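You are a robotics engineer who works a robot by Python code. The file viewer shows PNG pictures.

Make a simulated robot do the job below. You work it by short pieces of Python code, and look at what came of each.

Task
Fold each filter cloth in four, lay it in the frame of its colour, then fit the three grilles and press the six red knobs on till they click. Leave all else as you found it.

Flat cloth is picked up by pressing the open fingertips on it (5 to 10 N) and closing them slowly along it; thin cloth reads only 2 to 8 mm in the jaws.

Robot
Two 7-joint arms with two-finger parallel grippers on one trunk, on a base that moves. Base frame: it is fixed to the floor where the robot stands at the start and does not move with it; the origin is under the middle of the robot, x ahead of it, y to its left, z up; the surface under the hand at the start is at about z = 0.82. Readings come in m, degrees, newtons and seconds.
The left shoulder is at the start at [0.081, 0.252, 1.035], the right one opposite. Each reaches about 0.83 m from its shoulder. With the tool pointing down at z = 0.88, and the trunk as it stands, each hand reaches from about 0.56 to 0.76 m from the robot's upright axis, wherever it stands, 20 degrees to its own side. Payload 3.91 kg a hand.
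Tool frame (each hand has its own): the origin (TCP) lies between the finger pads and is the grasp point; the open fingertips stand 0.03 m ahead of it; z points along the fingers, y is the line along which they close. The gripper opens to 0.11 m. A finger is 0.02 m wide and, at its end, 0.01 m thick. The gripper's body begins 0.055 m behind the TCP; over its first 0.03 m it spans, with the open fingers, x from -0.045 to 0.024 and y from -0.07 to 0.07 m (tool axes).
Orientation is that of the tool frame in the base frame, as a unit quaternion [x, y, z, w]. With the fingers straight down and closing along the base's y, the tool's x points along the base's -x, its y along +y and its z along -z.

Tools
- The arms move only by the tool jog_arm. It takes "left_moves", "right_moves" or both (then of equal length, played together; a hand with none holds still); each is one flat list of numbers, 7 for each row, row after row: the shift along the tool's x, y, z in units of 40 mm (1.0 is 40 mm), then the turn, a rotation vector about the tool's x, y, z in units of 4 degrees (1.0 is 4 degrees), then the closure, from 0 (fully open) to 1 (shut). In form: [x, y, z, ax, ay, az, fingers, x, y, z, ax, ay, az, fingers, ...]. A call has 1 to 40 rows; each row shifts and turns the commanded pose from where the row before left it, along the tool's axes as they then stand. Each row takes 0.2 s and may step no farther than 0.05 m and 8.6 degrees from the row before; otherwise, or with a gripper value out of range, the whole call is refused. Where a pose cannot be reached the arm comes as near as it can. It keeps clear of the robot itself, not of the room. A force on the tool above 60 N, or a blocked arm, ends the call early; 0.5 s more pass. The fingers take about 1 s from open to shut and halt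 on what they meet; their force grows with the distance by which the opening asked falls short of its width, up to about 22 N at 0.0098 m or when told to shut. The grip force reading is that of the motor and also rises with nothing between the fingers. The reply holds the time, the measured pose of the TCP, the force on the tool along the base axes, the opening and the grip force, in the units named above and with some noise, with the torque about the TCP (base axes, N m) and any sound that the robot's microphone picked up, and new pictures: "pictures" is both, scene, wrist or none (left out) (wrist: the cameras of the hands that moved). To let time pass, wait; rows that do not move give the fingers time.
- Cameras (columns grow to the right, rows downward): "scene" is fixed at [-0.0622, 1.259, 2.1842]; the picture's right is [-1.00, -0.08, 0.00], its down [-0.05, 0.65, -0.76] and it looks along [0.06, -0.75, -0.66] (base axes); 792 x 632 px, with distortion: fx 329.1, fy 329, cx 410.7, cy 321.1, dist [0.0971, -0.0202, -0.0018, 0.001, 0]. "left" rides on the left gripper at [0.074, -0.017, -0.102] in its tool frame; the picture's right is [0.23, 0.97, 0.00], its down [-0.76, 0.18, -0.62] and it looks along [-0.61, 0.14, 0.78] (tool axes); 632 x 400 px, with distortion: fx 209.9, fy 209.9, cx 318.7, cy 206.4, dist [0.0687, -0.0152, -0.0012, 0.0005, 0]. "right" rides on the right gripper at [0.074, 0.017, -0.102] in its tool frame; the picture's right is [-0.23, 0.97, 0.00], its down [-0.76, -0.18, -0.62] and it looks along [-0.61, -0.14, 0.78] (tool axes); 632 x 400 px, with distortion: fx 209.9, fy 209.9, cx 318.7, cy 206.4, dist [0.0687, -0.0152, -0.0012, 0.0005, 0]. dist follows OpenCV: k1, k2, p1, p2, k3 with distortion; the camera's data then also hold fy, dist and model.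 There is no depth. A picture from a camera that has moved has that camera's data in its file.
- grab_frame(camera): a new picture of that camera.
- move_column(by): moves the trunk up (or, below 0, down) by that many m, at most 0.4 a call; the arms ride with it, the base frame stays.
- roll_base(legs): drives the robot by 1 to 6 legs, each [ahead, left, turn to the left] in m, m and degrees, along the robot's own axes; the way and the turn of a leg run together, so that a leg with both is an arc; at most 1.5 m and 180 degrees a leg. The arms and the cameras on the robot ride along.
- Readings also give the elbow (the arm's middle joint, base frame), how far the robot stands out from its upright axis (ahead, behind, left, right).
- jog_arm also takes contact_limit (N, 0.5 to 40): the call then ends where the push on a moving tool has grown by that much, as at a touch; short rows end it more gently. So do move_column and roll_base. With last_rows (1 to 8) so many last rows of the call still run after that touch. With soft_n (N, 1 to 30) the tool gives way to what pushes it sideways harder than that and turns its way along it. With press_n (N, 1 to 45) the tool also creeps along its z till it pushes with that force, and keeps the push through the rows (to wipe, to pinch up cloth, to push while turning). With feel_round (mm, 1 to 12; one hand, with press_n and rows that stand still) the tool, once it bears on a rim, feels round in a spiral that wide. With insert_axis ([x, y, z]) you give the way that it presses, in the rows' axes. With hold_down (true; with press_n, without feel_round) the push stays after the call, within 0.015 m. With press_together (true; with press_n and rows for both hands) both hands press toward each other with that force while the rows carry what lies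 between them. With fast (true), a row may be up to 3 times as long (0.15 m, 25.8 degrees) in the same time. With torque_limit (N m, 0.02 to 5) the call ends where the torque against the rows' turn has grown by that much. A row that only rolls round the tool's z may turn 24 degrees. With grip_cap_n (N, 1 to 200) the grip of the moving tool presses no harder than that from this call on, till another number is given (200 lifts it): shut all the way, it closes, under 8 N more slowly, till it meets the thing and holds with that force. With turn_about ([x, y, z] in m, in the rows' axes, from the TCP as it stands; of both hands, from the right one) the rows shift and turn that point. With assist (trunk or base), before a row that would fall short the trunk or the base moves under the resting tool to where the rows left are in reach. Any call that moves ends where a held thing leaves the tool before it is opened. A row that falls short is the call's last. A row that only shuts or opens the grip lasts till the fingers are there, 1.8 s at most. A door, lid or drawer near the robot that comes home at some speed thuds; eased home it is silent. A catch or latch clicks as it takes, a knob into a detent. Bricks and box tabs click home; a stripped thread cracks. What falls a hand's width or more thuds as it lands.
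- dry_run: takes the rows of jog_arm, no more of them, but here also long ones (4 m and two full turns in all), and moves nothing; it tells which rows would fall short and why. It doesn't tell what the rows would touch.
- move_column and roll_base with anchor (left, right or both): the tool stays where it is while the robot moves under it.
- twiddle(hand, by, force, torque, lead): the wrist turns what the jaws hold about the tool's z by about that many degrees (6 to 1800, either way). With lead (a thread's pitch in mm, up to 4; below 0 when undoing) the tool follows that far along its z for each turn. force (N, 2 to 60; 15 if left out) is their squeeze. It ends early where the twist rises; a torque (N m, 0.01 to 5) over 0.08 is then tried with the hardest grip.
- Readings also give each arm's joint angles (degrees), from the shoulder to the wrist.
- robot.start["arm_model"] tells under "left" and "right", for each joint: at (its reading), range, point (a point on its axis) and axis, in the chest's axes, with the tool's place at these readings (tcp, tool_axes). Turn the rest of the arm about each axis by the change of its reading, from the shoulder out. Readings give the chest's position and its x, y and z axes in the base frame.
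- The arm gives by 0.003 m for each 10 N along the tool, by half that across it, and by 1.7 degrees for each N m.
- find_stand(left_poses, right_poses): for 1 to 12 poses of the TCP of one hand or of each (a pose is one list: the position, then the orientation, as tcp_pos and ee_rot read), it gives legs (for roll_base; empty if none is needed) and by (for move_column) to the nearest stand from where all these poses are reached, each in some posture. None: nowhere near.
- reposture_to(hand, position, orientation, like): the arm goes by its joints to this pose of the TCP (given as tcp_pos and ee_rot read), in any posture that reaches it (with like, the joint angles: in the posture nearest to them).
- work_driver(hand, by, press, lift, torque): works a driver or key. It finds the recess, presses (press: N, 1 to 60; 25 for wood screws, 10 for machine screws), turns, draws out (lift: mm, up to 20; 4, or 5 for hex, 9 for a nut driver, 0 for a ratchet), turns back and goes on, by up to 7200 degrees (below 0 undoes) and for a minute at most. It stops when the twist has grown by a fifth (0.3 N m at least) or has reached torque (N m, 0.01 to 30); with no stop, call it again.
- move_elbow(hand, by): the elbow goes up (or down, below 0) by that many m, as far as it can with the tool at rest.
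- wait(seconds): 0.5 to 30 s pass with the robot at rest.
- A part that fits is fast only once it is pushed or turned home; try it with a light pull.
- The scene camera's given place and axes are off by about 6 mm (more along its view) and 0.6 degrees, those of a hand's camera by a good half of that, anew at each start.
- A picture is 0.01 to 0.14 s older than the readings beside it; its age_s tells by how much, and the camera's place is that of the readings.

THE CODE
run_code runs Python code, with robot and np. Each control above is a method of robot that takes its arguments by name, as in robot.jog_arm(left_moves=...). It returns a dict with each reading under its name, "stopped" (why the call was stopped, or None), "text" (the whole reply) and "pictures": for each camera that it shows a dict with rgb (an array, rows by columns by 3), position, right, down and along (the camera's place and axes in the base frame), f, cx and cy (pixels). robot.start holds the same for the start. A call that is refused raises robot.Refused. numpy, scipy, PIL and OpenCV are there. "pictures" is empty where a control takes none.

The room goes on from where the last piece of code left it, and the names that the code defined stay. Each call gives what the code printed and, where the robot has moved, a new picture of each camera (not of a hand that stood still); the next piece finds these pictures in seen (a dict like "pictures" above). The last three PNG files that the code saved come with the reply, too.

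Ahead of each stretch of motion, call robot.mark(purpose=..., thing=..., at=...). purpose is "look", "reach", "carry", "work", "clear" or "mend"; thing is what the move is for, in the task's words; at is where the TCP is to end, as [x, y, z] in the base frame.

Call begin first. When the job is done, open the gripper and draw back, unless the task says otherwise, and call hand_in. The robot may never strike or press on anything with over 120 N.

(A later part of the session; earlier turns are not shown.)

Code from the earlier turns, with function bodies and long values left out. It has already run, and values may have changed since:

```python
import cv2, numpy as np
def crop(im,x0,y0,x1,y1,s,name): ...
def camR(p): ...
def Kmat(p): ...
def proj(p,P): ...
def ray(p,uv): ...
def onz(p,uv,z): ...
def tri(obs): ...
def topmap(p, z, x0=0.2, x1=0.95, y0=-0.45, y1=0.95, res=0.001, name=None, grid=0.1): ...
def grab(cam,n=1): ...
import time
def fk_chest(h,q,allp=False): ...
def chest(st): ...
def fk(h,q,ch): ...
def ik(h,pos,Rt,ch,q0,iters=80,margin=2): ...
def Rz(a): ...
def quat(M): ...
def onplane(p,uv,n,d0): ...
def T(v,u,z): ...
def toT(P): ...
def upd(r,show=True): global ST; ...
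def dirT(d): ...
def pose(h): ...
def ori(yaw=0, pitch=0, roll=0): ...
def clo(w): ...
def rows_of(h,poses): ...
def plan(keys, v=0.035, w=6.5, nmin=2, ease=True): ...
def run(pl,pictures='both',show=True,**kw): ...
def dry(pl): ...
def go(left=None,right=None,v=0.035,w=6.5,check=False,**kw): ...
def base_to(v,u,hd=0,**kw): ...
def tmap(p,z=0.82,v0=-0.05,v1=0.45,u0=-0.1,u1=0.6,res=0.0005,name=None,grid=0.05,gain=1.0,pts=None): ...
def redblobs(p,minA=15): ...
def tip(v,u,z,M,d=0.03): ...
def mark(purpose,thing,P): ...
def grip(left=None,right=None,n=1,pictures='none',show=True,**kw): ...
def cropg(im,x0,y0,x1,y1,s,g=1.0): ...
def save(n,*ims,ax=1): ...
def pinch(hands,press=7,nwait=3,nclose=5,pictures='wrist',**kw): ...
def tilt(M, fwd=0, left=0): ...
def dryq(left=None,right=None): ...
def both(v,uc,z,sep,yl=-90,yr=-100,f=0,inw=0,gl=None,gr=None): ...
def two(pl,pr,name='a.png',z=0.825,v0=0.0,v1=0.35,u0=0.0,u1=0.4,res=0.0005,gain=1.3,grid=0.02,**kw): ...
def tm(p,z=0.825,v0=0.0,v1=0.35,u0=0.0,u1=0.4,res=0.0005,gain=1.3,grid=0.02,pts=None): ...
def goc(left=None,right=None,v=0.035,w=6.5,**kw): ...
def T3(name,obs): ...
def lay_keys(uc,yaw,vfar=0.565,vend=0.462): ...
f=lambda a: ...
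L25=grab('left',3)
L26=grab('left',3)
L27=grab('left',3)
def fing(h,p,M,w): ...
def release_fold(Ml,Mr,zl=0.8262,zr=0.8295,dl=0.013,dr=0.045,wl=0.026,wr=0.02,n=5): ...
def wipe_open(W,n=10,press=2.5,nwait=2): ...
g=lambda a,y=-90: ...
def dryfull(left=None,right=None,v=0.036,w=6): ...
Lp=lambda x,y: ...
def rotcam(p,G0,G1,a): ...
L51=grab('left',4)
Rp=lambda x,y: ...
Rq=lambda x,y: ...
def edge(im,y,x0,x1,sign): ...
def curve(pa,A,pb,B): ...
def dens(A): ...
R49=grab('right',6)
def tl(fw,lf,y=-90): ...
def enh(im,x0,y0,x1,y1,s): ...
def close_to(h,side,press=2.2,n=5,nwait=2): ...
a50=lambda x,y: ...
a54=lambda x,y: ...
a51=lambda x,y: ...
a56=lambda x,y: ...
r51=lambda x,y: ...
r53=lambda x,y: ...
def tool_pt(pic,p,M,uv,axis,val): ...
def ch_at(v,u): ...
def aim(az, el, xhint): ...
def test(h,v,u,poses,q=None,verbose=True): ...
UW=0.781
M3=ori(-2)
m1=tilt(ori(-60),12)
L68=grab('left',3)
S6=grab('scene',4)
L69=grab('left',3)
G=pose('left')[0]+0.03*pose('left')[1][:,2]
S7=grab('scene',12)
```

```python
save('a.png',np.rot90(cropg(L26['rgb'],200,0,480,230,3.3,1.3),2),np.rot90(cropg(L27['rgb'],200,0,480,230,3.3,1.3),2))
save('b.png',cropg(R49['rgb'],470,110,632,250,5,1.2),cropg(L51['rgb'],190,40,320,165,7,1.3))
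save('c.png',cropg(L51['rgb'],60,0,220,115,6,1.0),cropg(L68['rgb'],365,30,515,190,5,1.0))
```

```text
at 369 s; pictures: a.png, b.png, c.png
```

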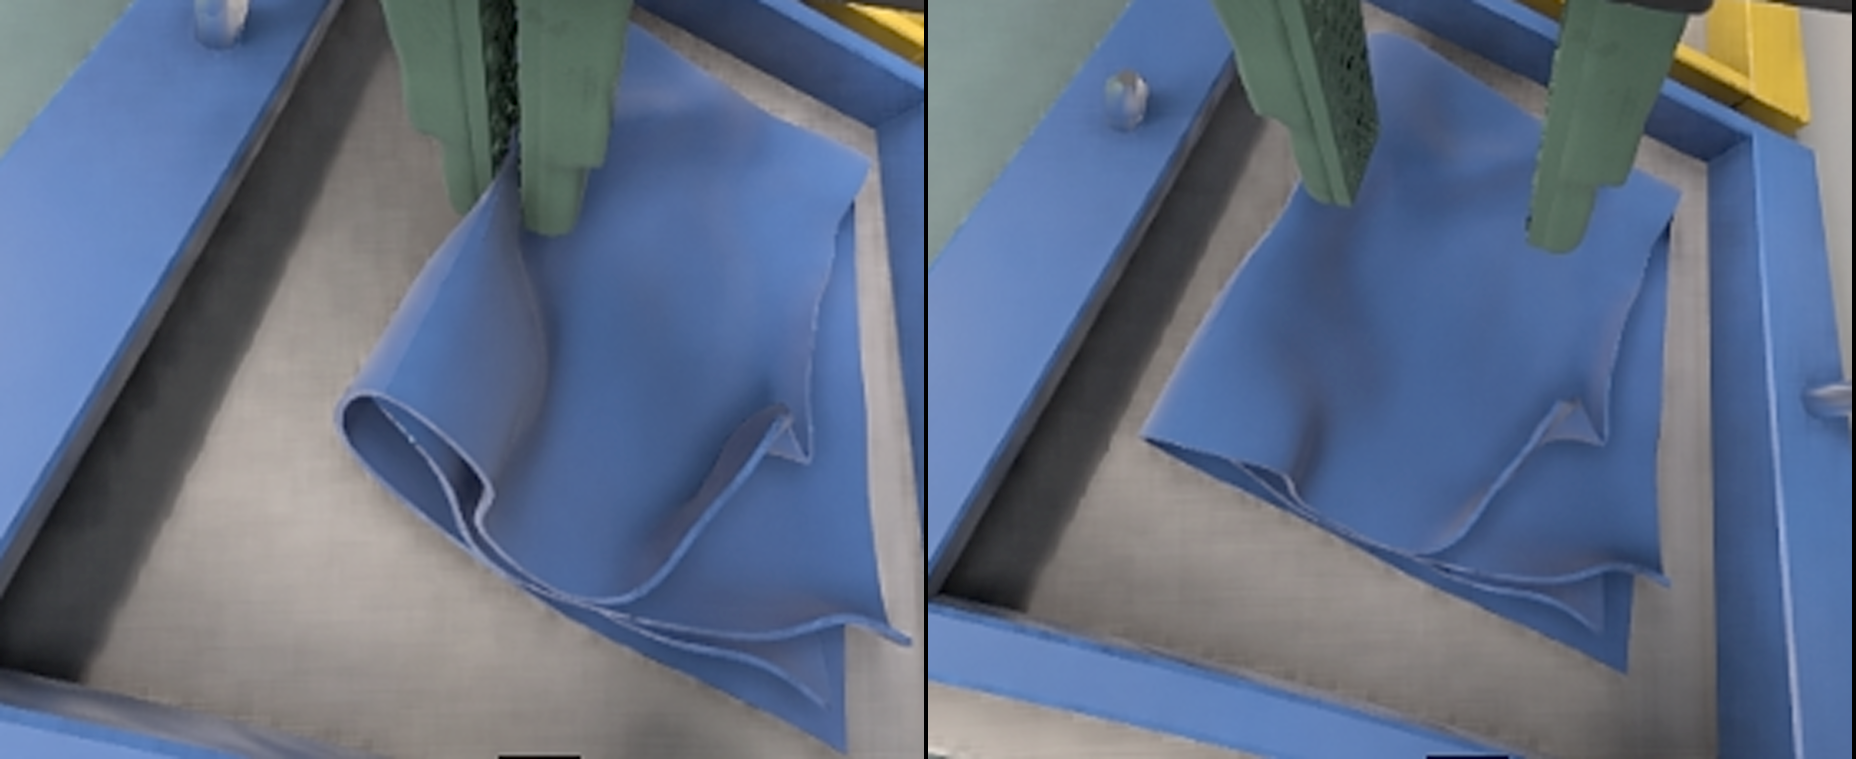

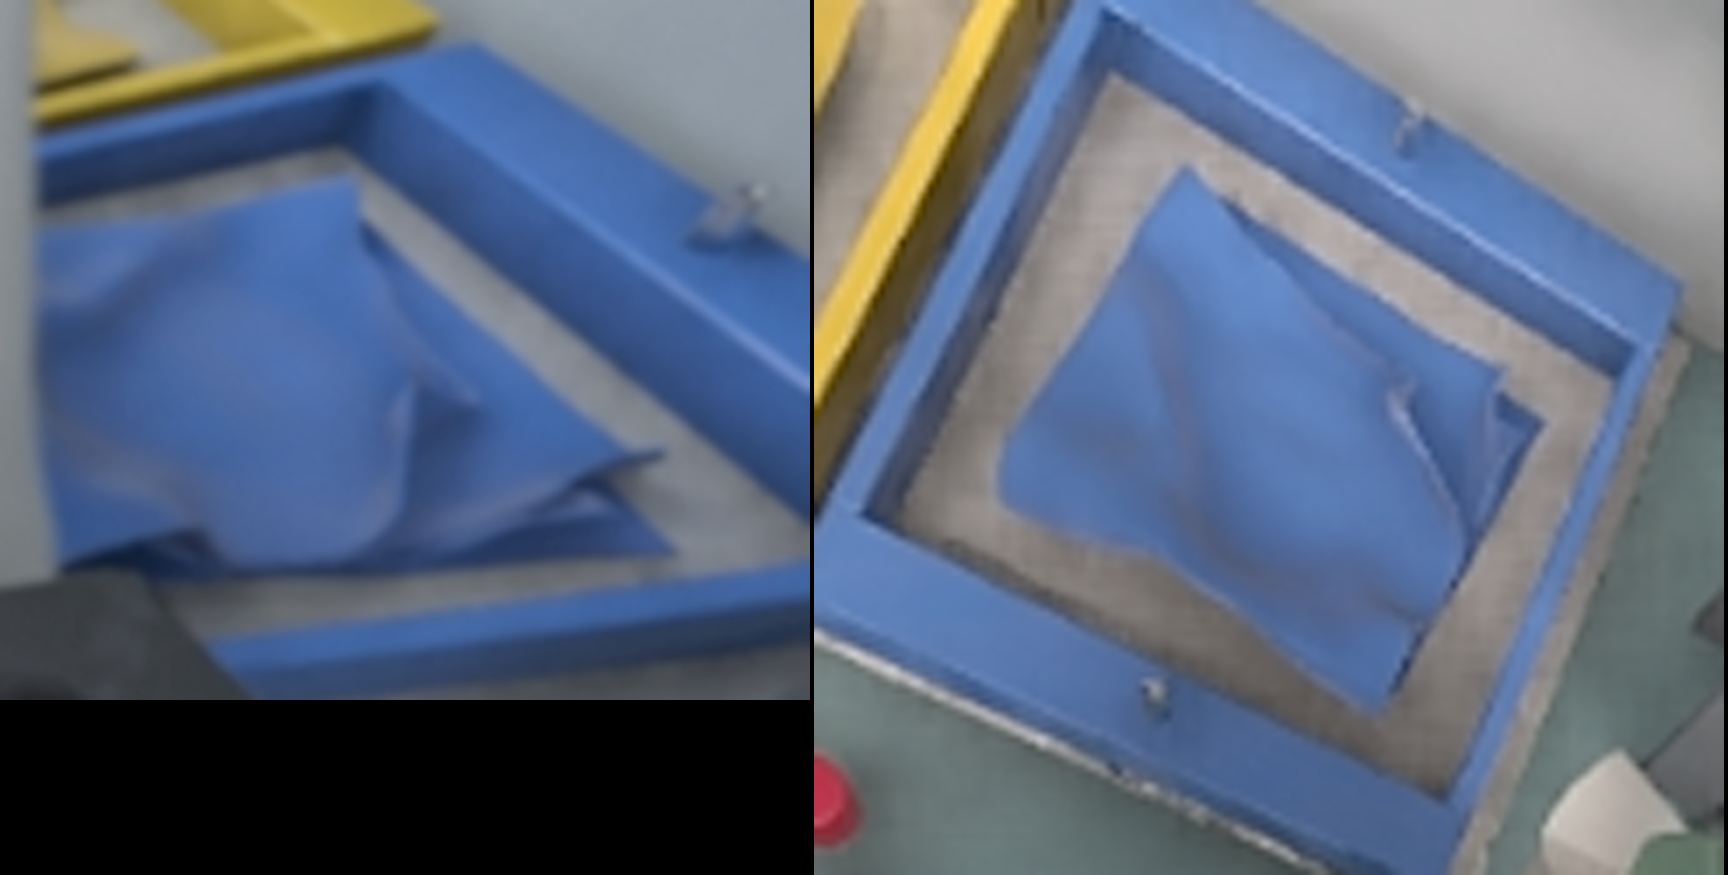

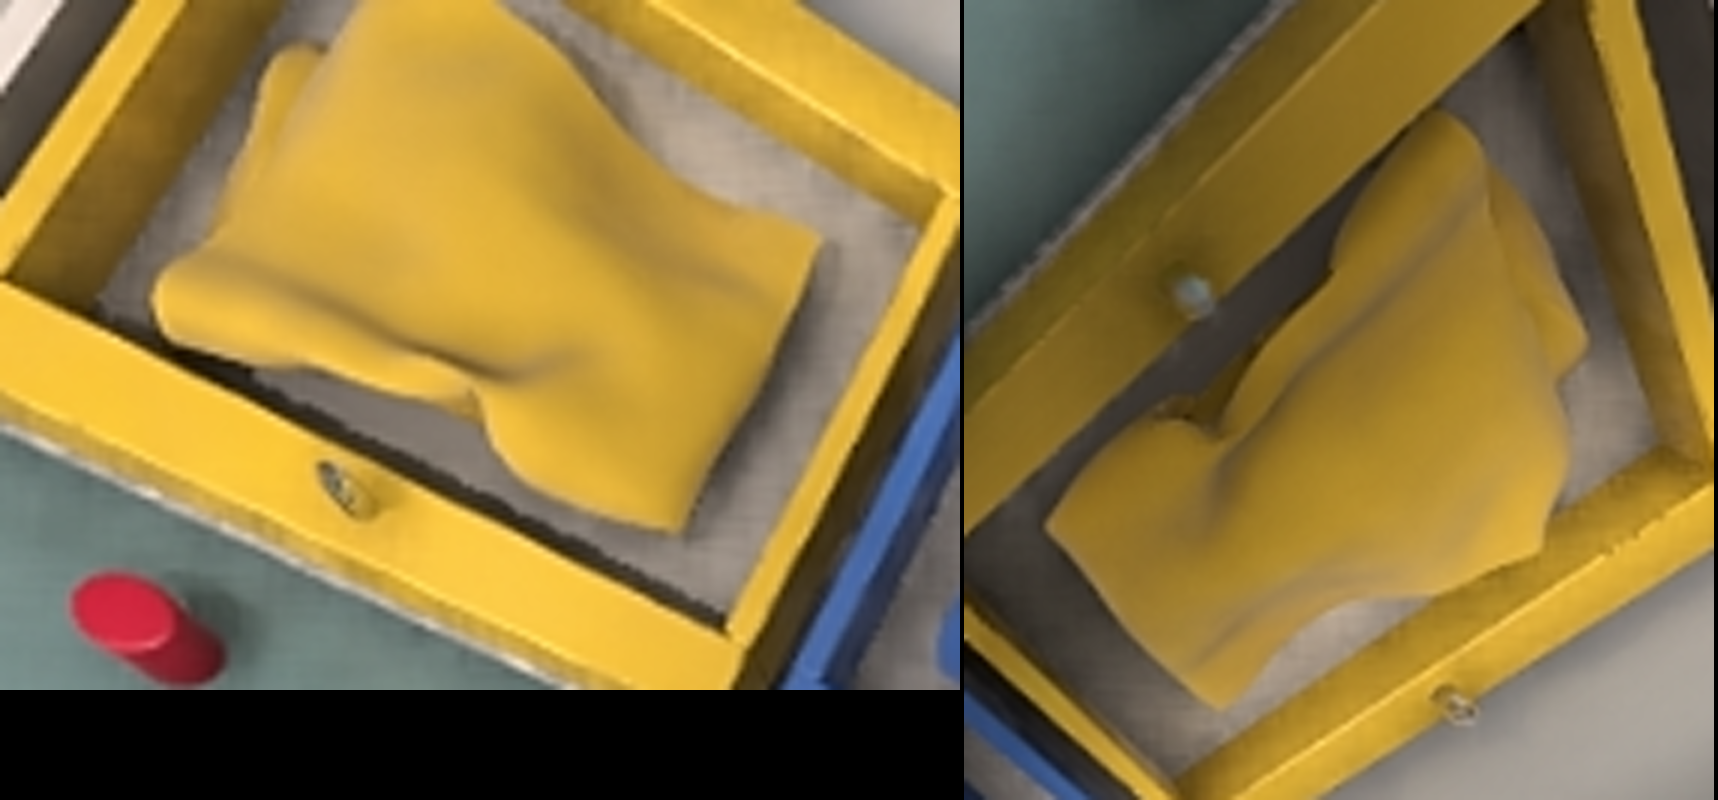

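```python
mark('carry','folded white filter cloth',tip(0.455,UW,0.84,g(18)))
r=goc(left=[(tip(0.546,UW+0.001,0.972,g(58,-84)),g(58,-84)),(tip(0.536,UW+0.002,0.935,g(54,-84)),g(54,-84)),(tip(0.500,UW+0.001,0.885,g(42,-88)),g(42,-88)),(tip(0.462,UW,0.853,g(26)),g(26))],v=0.016,w=5)
L70=grab('left',5)
save('a.png',np.rot90(cropg(L70['rgb'],230,10,520,250,4,0.9),2))
save('b.png',tm(L70,z=0.838,v0=0.37,v1=0.61,u0=0.67,u1=0.90,res=0.0003,gain=1.1))
```

```text
t 371.6 stopped: None
  left vuz [0.4486 0.7815 0.8792] zdir [ 0.44 -0.   -0.9 ] F [-0.2, -0.3, -0.3] open 0.0027 gf 21.9 q [122  64 -85  75  84 -68 -80]
  right vuz [ 0.172  -0.0448  1.0193] zdir [ 0.    0.26 -0.97] F [-0.1, 0.0, 0.0] open 0.0296 gf 0.2 q [ 139   79  -72  128  -57  101 -132]
  | left joints allow a turn about the tool's z of: [90.0, -250.0]
at 372 s; pictures: scene, left, a.png, b.png
```

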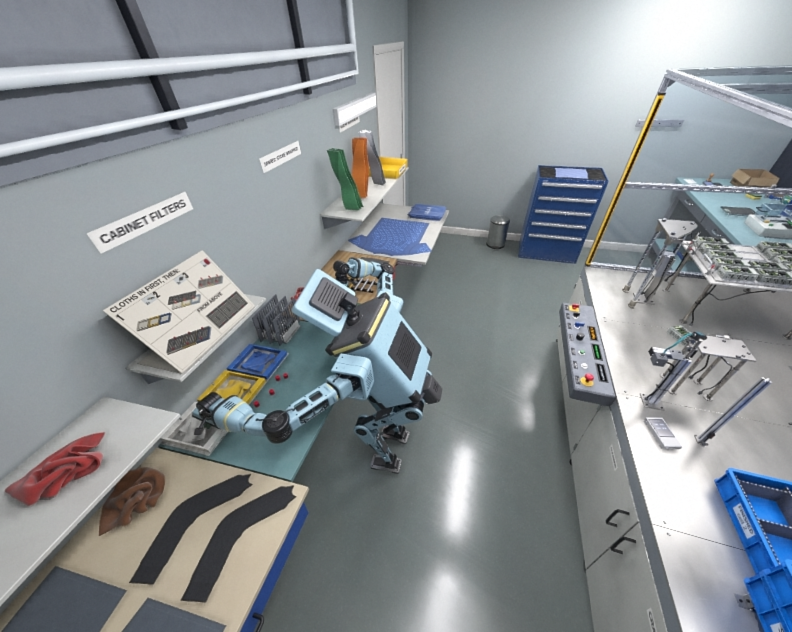

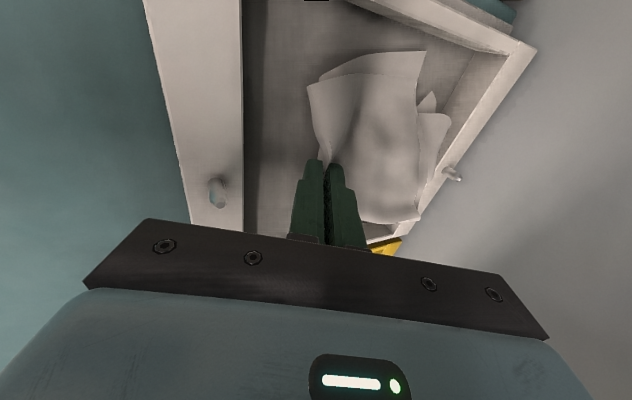

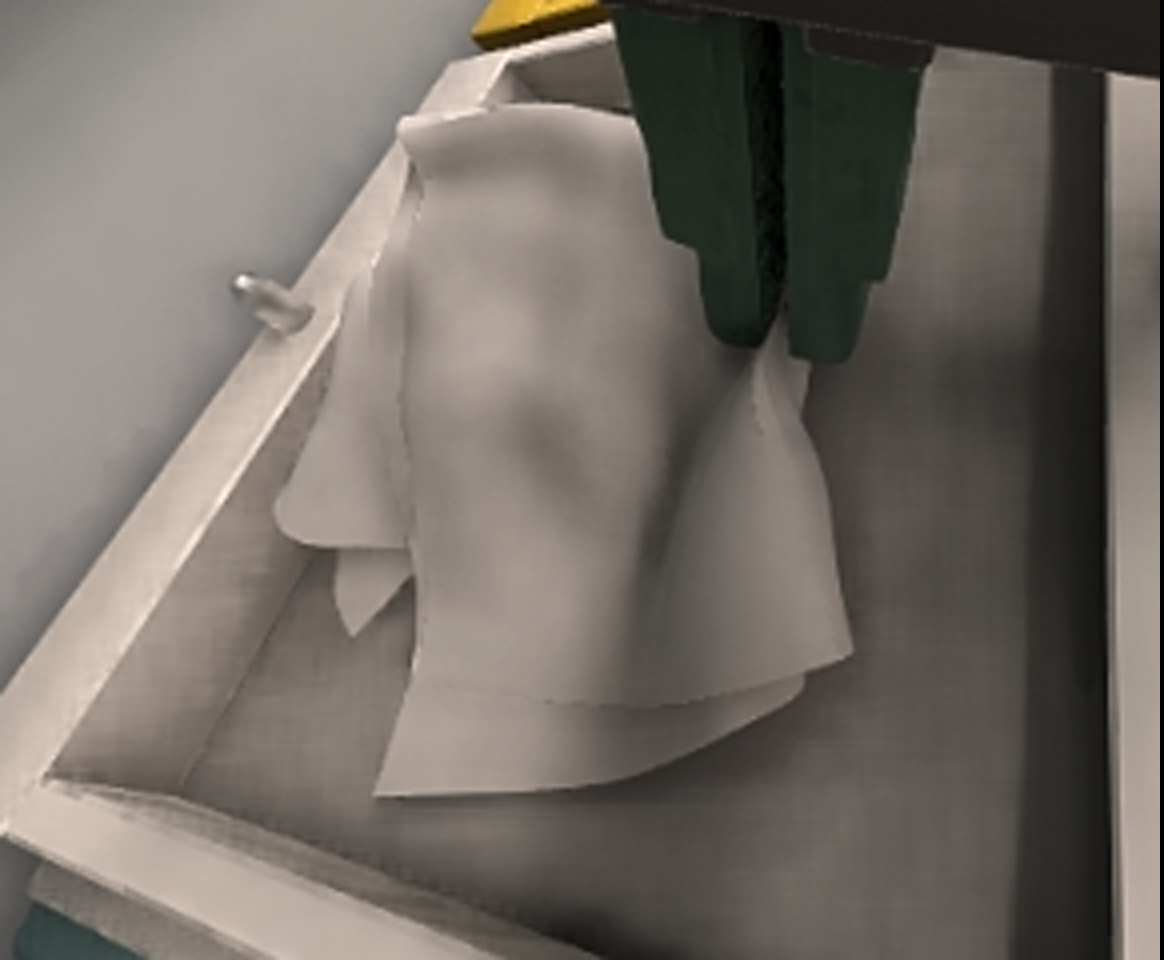

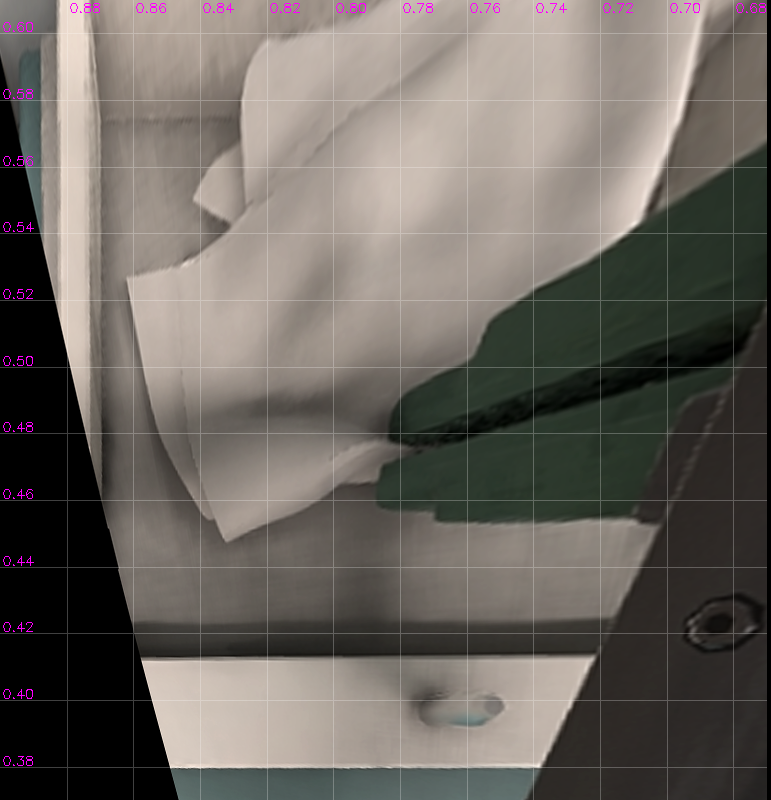

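```python
mark('carry','folded white filter cloth',tip(0.428,UW,0.856,g(8)))
r=goc(left=[(tip(0.427,UW,0.857,g(8)),g(8))],v=0.012,w=4)
L71=grab('left',6)
save('a.png',np.rot90(cropg(L71['rgb'],250,10,520,250,4,0.9),2))
save('b.png',tm(L71,z=0.838,v0=0.37,v1=0.61,u0=0.67,u1=0.90,res=0.0003,gain=1.1))
```

```text
t 373.2 stopped: None
  left vuz [0.4229 0.7805 0.8875] zdir [ 0.14  0.   -0.99] F [-0.1, -0.5, -0.9] open 0.0027 gf 22.3 q [128  57 -89  65  89 -87 -84]
  right vuz [ 0.1719 -0.0448  1.0193] zdir [ 0.    0.26 -0.97] F [0.0, 0.1, -0.2] open 0.0296 gf 0.1 q [ 140   79  -72  128  -57  101 -132]
  | left joints allow a turn about the tool's z of: [80.0, -250.0]
at 373 s; pictures: scene, left, a.png, b.png
```

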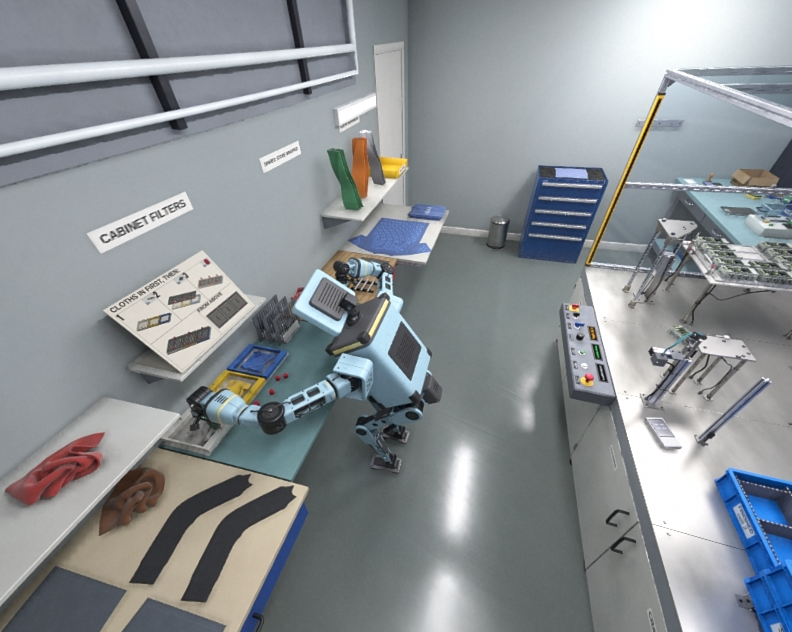

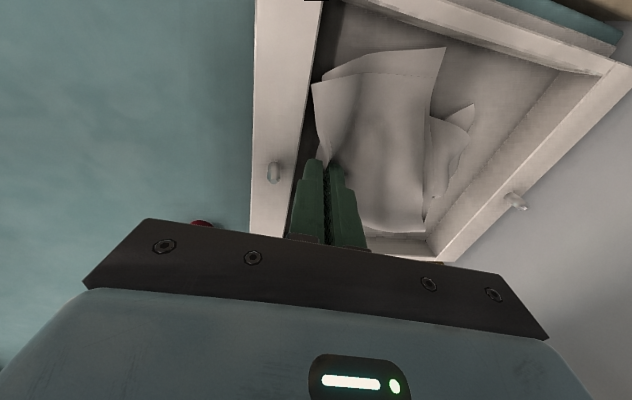

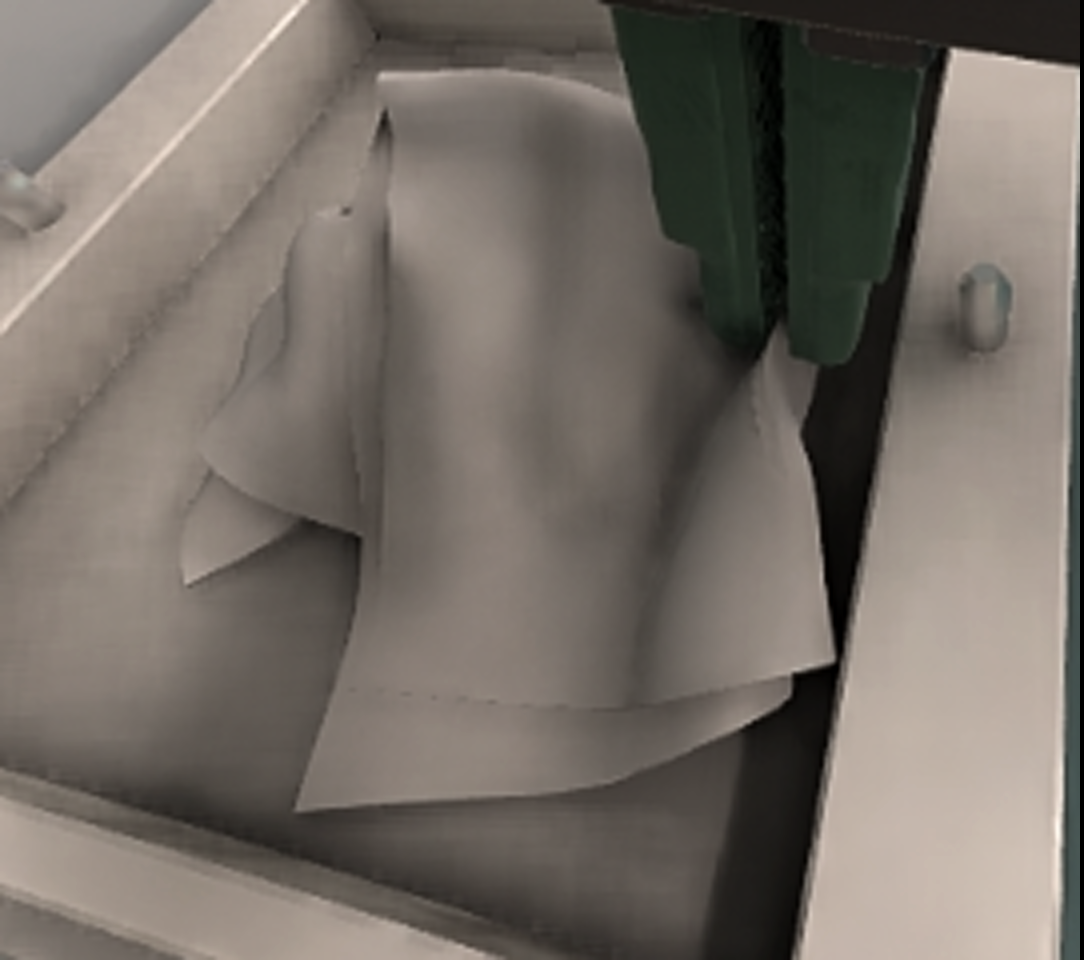

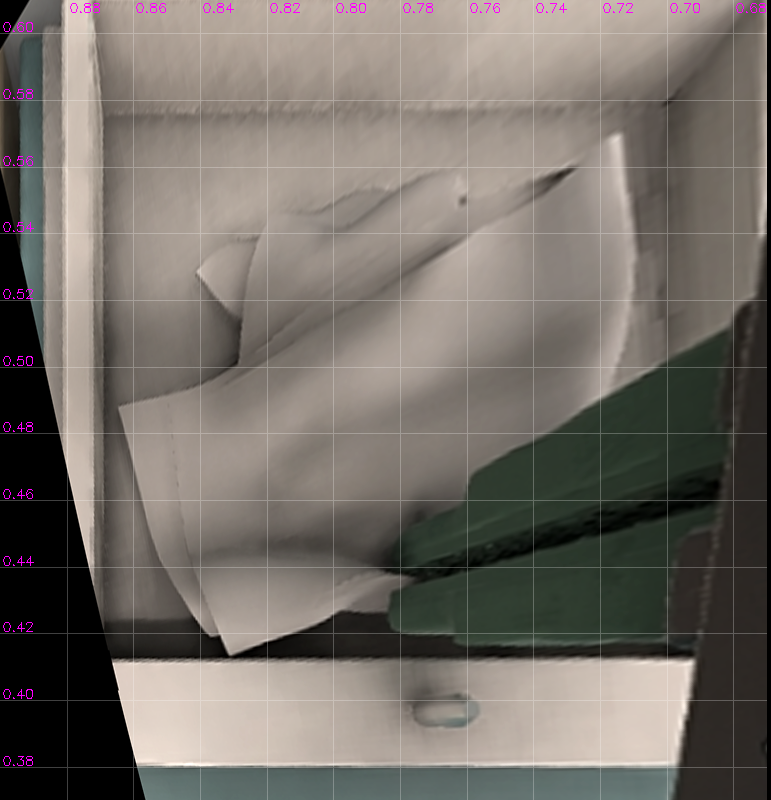

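```python
mark('mend','folded white filter cloth',tip(0.45,UW,1.03,f(52)))
kl=[(tip(0.465,UW,0.895,g(28)),g(28)),(tip(0.485,UW,0.97,g(48)),g(48)),(tip(0.465,UW,1.025,g(54,-70)),g(54,-70)),(tip(0.455,UW,1.03,g(55,10)),g(55,10)),(tip(0.45,UW,1.03,g(54,90)),g(54,90))]
r=goc(left=kl,v=0.024,w=7)
time.sleep(1.5)
L72=grab('left',3);S8=grab('scene',8)
save('a.png',np.rot90(cropg(L72['rgb'],230,0,560,250,3.6,0.9),2))
save('b.png',cropg(S8['rgb'],165,375,245,455,12,1.0))
```

```text
t 380.3 stopped: None
  left vuz [0.4259 0.781  1.048 ] zdir [ 0.81 -0.   -0.59] F [0.3, -0.2, -0.5] open 0.0024 gf 22.0 q [125  76 -70  94  76 -59 108]
  right vuz [ 0.172  -0.0448  1.0193] zdir [ 0.    0.26 -0.97] F [0.2, 0.4, 0.0] open 0.0296 gf 0.1 q [ 142   79  -75  128  -57  100 -132]
  | left joints allow a turn about the tool's z of: [280.0, -60.0]
at 383 s; pictures: scene, left, a.png, b.png
```

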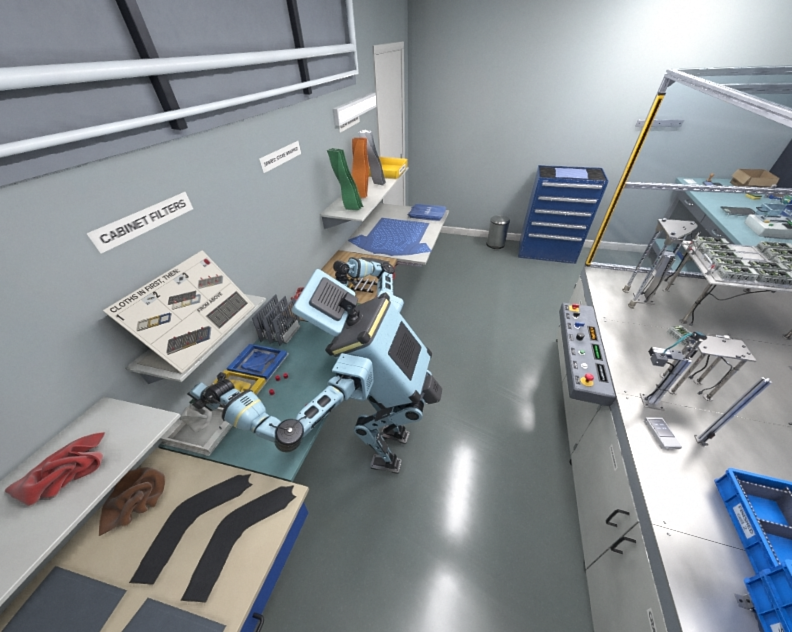

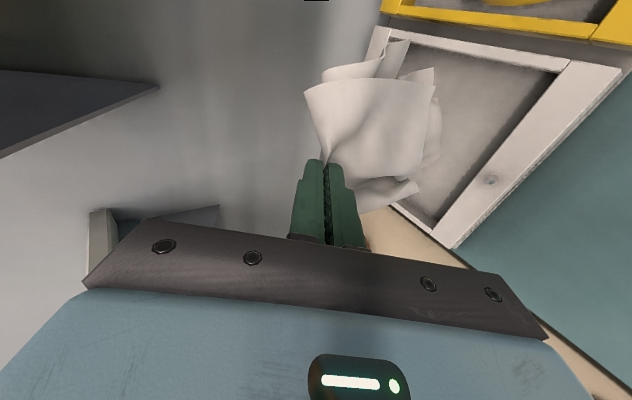

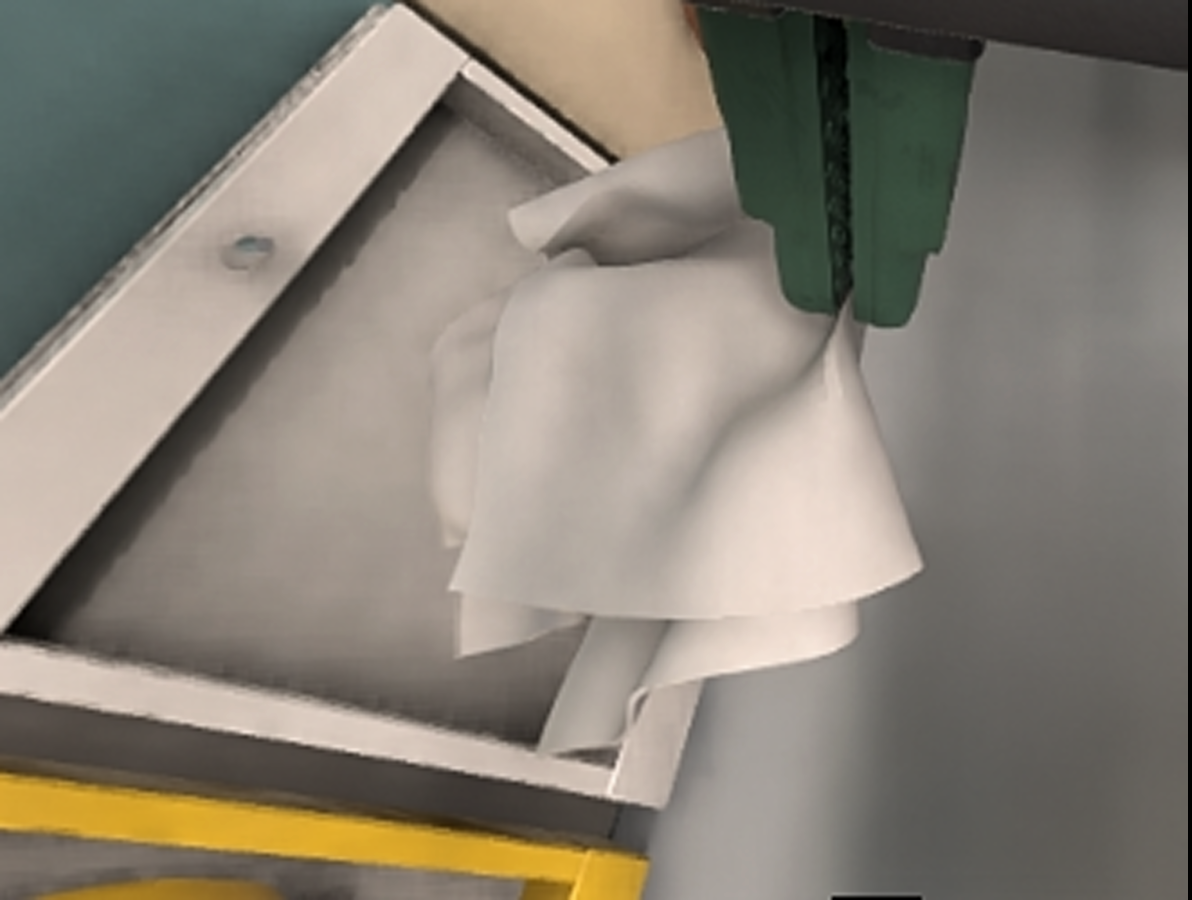

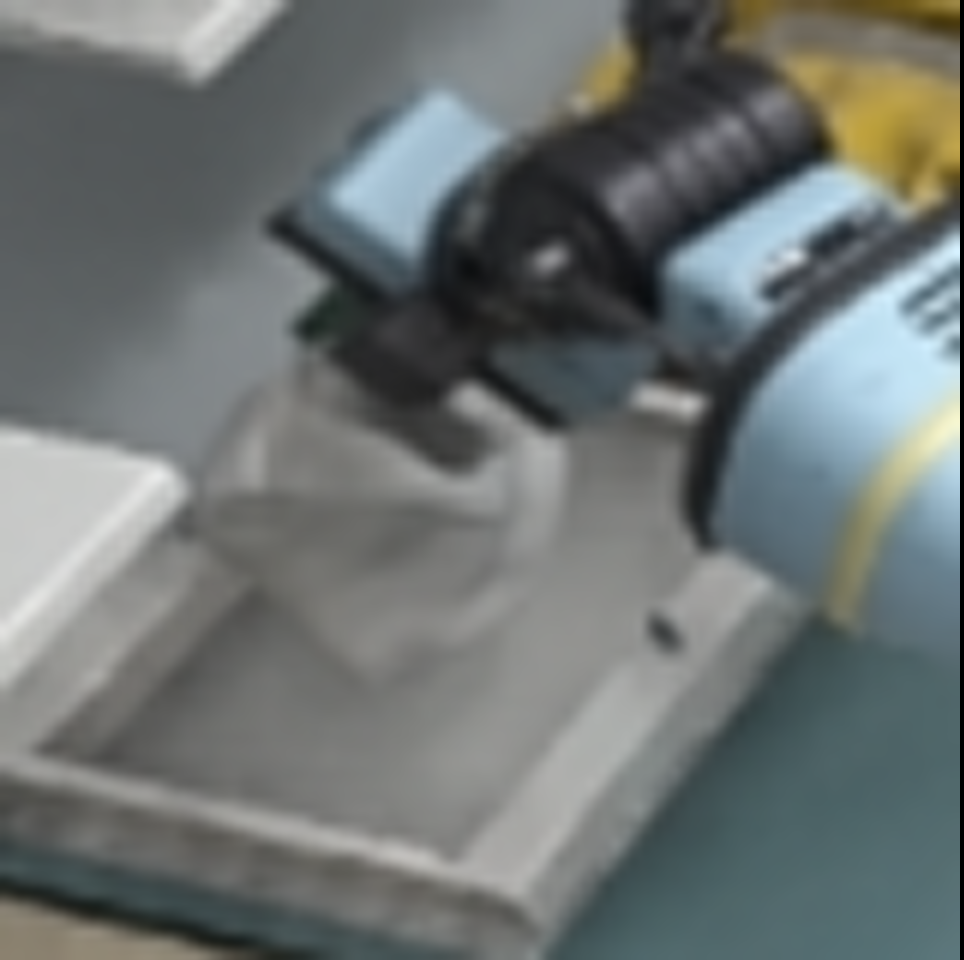

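```python
L72=grab('left',6)
G=pose('left')[0]+0.03*pose('left')[1][:,2]; print('G',toT(G),'cam',toT(L72['position']))
rp=lambda x,y:(560-x/3.6,250-y/3.6)
for nm,xy in(('Lwing',(510,212)),('lowA',(435,345)),('lowB',(445,545)),('short corner',(450,590)),('c2',(458,657)),('c3',(550,752)),('ridgeR',(922,567)),('ridge inner',(857,640))):
    d=ray(L72,rp(*xy))[0]; out=[]
    for t in(0.14,0.17,0.2,0.22,0.24):
        X=L72['position']+d*t; out.append((np.round(toT(X),3).tolist(),round(float(np.linalg.norm(X-G)),3)))
    print(nm,out)
c=cv2.resize(L72['rgb'][25:225,295:455].astype(np.float32),None,fx=5.5,fy=5.5,interpolation=cv2.INTER_CUBIC)
save('a.png',np.rot90(np.clip((c-80)*1.9,0,255).astype(np.uint8),2))
```

```text
G [0.4502 0.781  1.0304] cam [0.3535 0.7076 1.1201]
Lwing [([0.395, 0.764, 0.999], 0.066), ([0.404, 0.776, 0.973], 0.074), ([0.413, 0.788, 0.947], 0.092), ([0.419, 0.796, 0.93], 0.107), ([0.425, 0.804, 0.912], 0.123)]
lowA [([0.399, 0.743, 0.992], 0.074), ([0.409, 0.75, 0.965], 0.083), ([0.418, 0.758, 0.938], 0.101), ([0.425, 0.763, 0.92], 0.115), ([0.431, 0.768, 0.901], 0.131)]
lowB [([0.415, 0.72, 0.995], 0.079), ([0.428, 0.722, 0.968], 0.089), ([0.441, 0.725, 0.941], 0.106), ([0.45, 0.726, 0.923], 0.12), ([0.459, 0.728, 0.905], 0.136)]
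short corner [([0.418, 0.715, 0.996], 0.081), ([0.432, 0.716, 0.97], 0.091), ([0.446, 0.718, 0.943], 0.108), ([0.455, 0.719, 0.925], 0.122), ([0.465, 0.72, 0.908], 0.138)]
c2 [([0.423, 0.708, 0.998], 0.084), ([0.438, 0.708, 0.972], 0.094), ([0.453, 0.708, 0.946], 0.111), ([0.462, 0.708, 0.929], 0.125), ([0.472, 0.708, 0.912], 0.141)]
c3 [([0.437, 0.701, 1.008], 0.084), ([0.454, 0.7, 0.983], 0.094), ([0.472, 0.699, 0.959], 0.111), ([0.484, 0.698, 0.943], 0.125), ([0.496, 0.697, 0.927], 0.141)]
ridgeR [([0.466, 0.734, 1.042], 0.051), ([0.491, 0.74, 1.025], 0.058), ([0.515, 0.746, 1.008], 0.077), ([0.531, 0.75, 0.997], 0.093), ([0.547, 0.753, 0.986], 0.11)]
ridge inner [([0.463, 0.723, 1.034], 0.06), ([0.487, 0.726, 1.016], 0.067), ([0.51, 0.729, 0.998], 0.086), ([0.526, 0.731, 0.985], 0.101), ([0.541, 0.734, 0.973], 0.118)]
at 383 s; pictures: a.png
```

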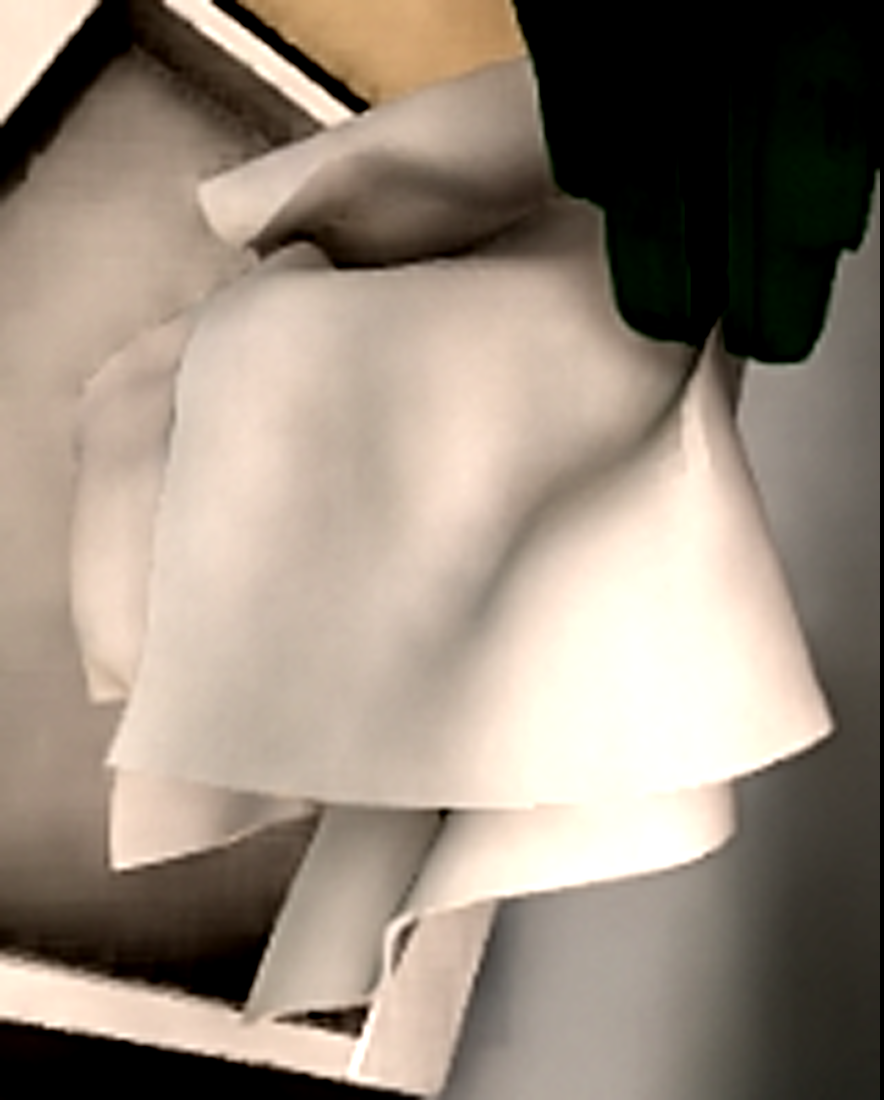

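```python
uu=UW+0.006
mark('mend','folded white filter cloth',tip(0.535,uu,0.855,f(33)))
r=goc(left=[(tip(0.441,uu,0.978,f(52)),f(52)),(tip(0.456,uu,0.937,f(47)),f(47)),(tip(0.498,uu,0.887,f(40)),f(40)),(tip(0.538,uu,0.858,f(34)),f(34))],v=0.016,w=5)
L73=grab('left',6); S9=grab('scene',8)
save('a.png',np.rot90(cropg(L73['rgb'],230,0,560,250,3.6,0.9),2))
save('b.png',tm(L73,z=0.838,v0=0.37,v1=0.61,u0=0.67,u1=0.90,res=0.0003,gain=1.1),cropg(S9['rgb'],165,390,235,460,11,1.0))
```

```text
t 386.2 stopped: None
  left vuz [0.5201 0.7868 0.8828] zdir [ 0.56  0.   -0.83] F [0.1, 0.0, -0.6] open 0.0024 gf 21.5 q [118  53 -78  57  81 -61  93]
  right vuz [ 0.172  -0.0447  1.0194] zdir [ 0.    0.26 -0.97] F [0.3, 0.0, -0.1] open 0.0296 gf 0.1 q [ 142   79  -75  128  -57  100 -132]
  | left joints allow a turn about the tool's z of: [260.0, -80.0]
at 386 s; pictures: scene, left, a.png, b.png
```

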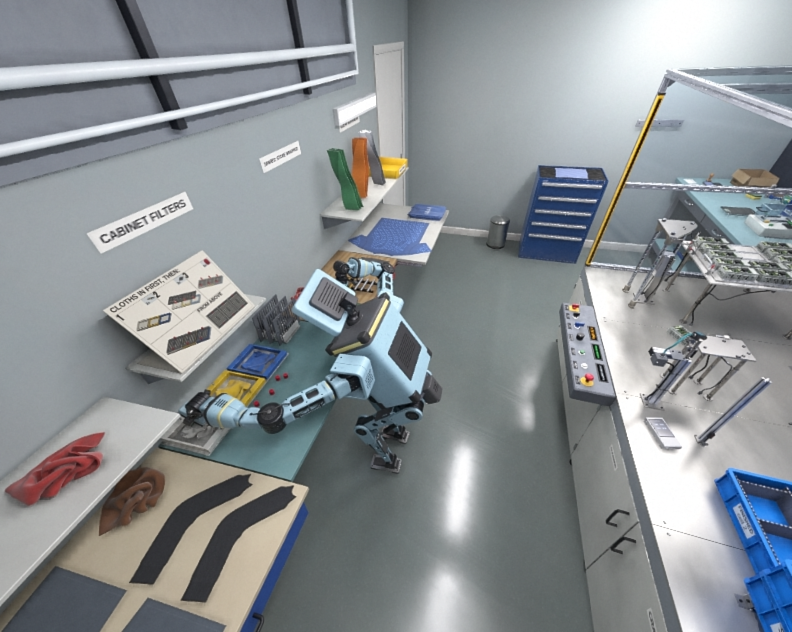

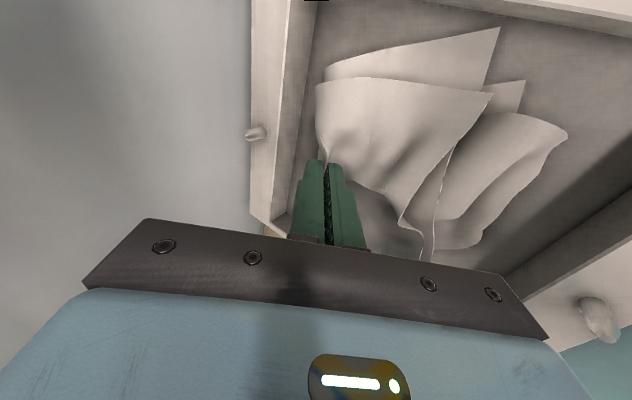

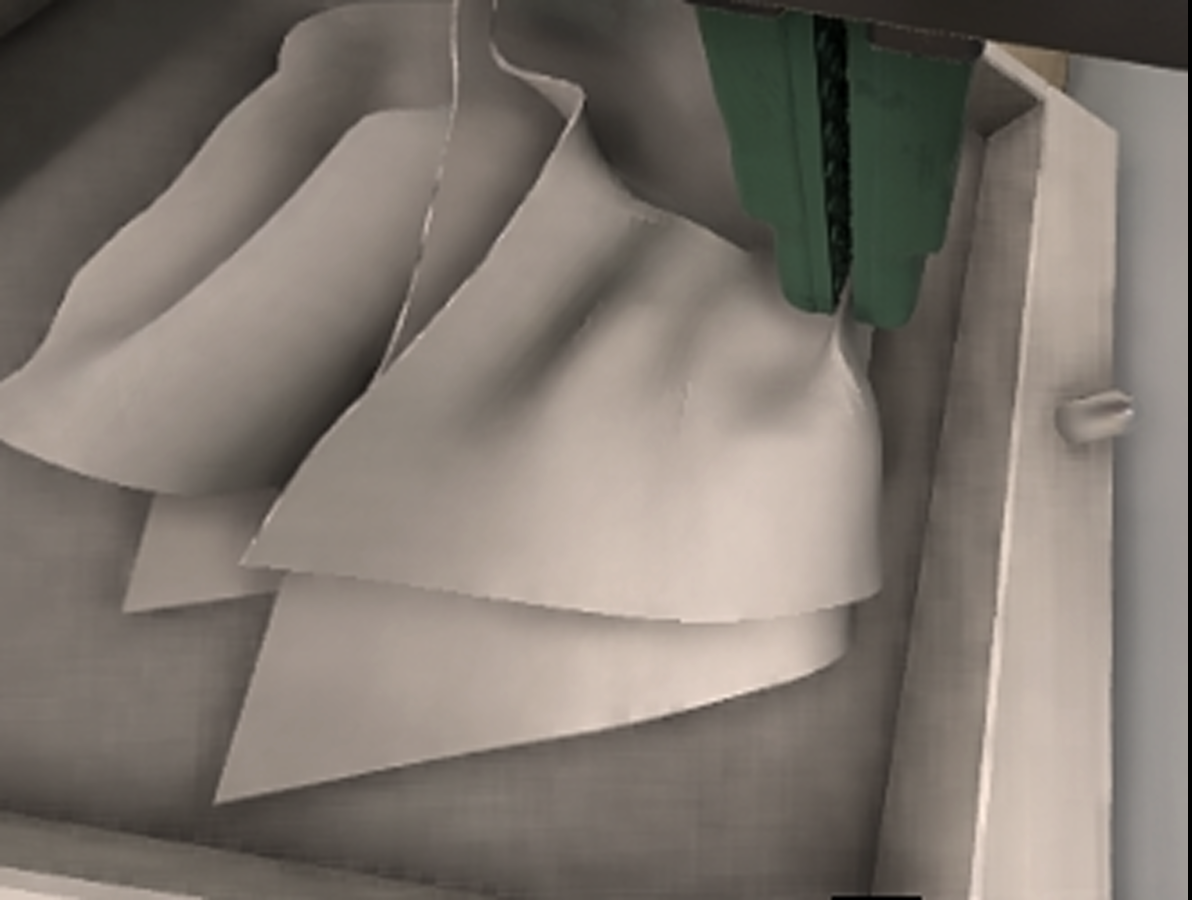

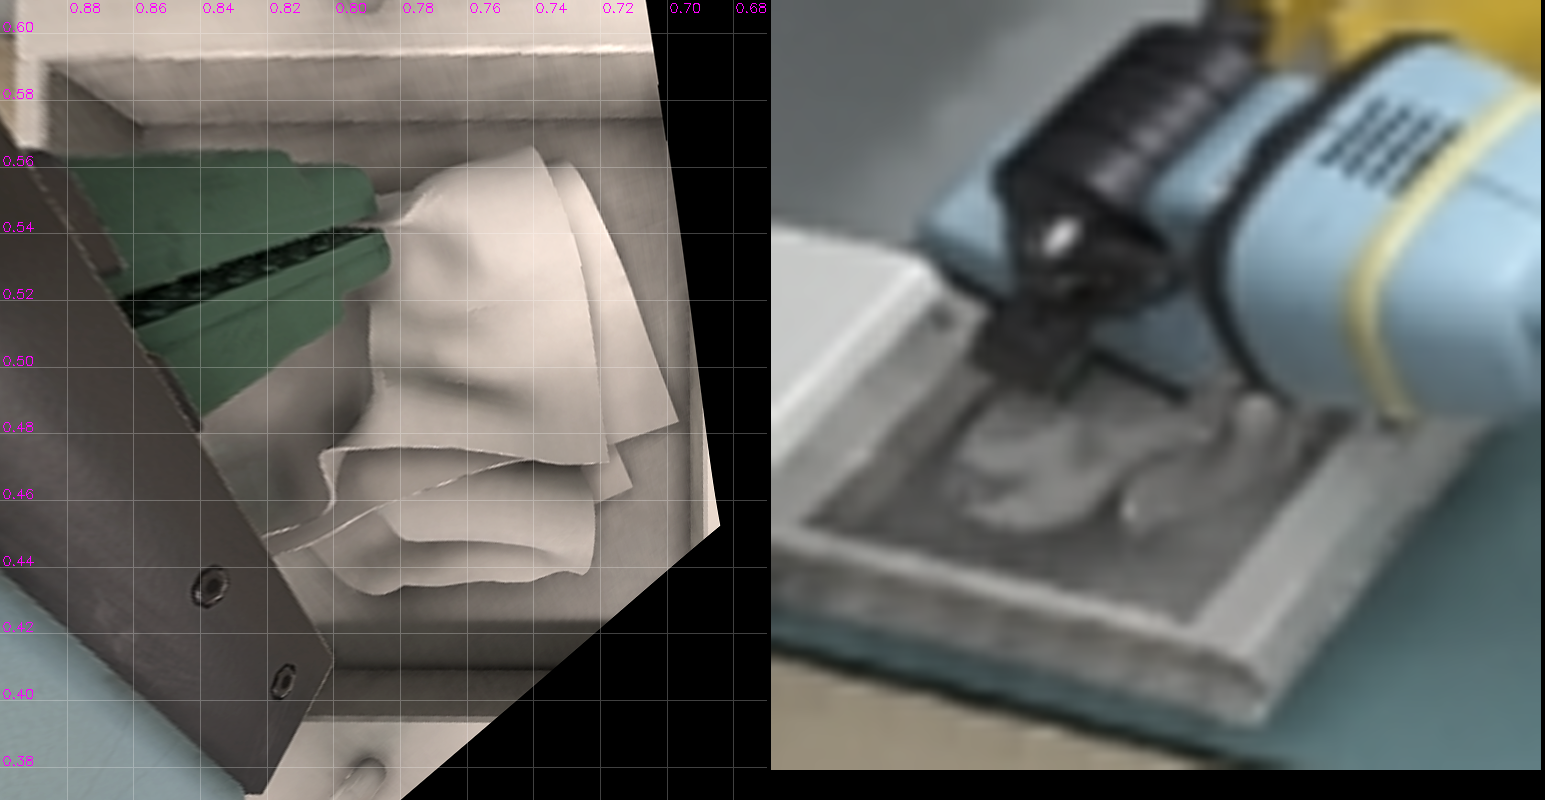

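```python
mark('mend','folded white filter cloth',tip(0.513,uu+0.003,0.843,f(28)))
r=goc(left=[(tip(0.526,uu+0.002,0.860,f(31)),f(31)),(tip(0.513,uu+0.004,0.845,f(27)),f(27))],v=0.009,w=4)
L74=grab('left',6); S9=grab('scene',8)
save('a.png',np.rot90(cropg(L74['rgb'],230,0,580,250,3.4,0.9),2))
save('b.png',tm(L74,z=0.838,v0=0.37,v1=0.61,u0=0.67,u1=0.90,res=0.0003,gain=1.1),cropg(S9['rgb'],165,390,235,460,11,1.0))
```

```text
t 387.6 stopped: None
  left vuz [0.4998 0.7917 0.8715] zdir [ 0.45 -0.   -0.89] F [0.5, -0.3, 0.6] open 0.0024 gf 22.5 q [118  53 -78  56  83 -68  91]
  right vuz [ 0.1719 -0.0448  1.0194] zdir [ 0.    0.26 -0.97] F [0.3, 0.0, -0.2] open 0.0296 gf 0.1 q [ 142   79  -75  128  -57  100 -132]
  | left joints allow a turn about the tool's z of: [260.0, -80.0]
at 388 s; pictures: scene, left, a.png, b.png
```

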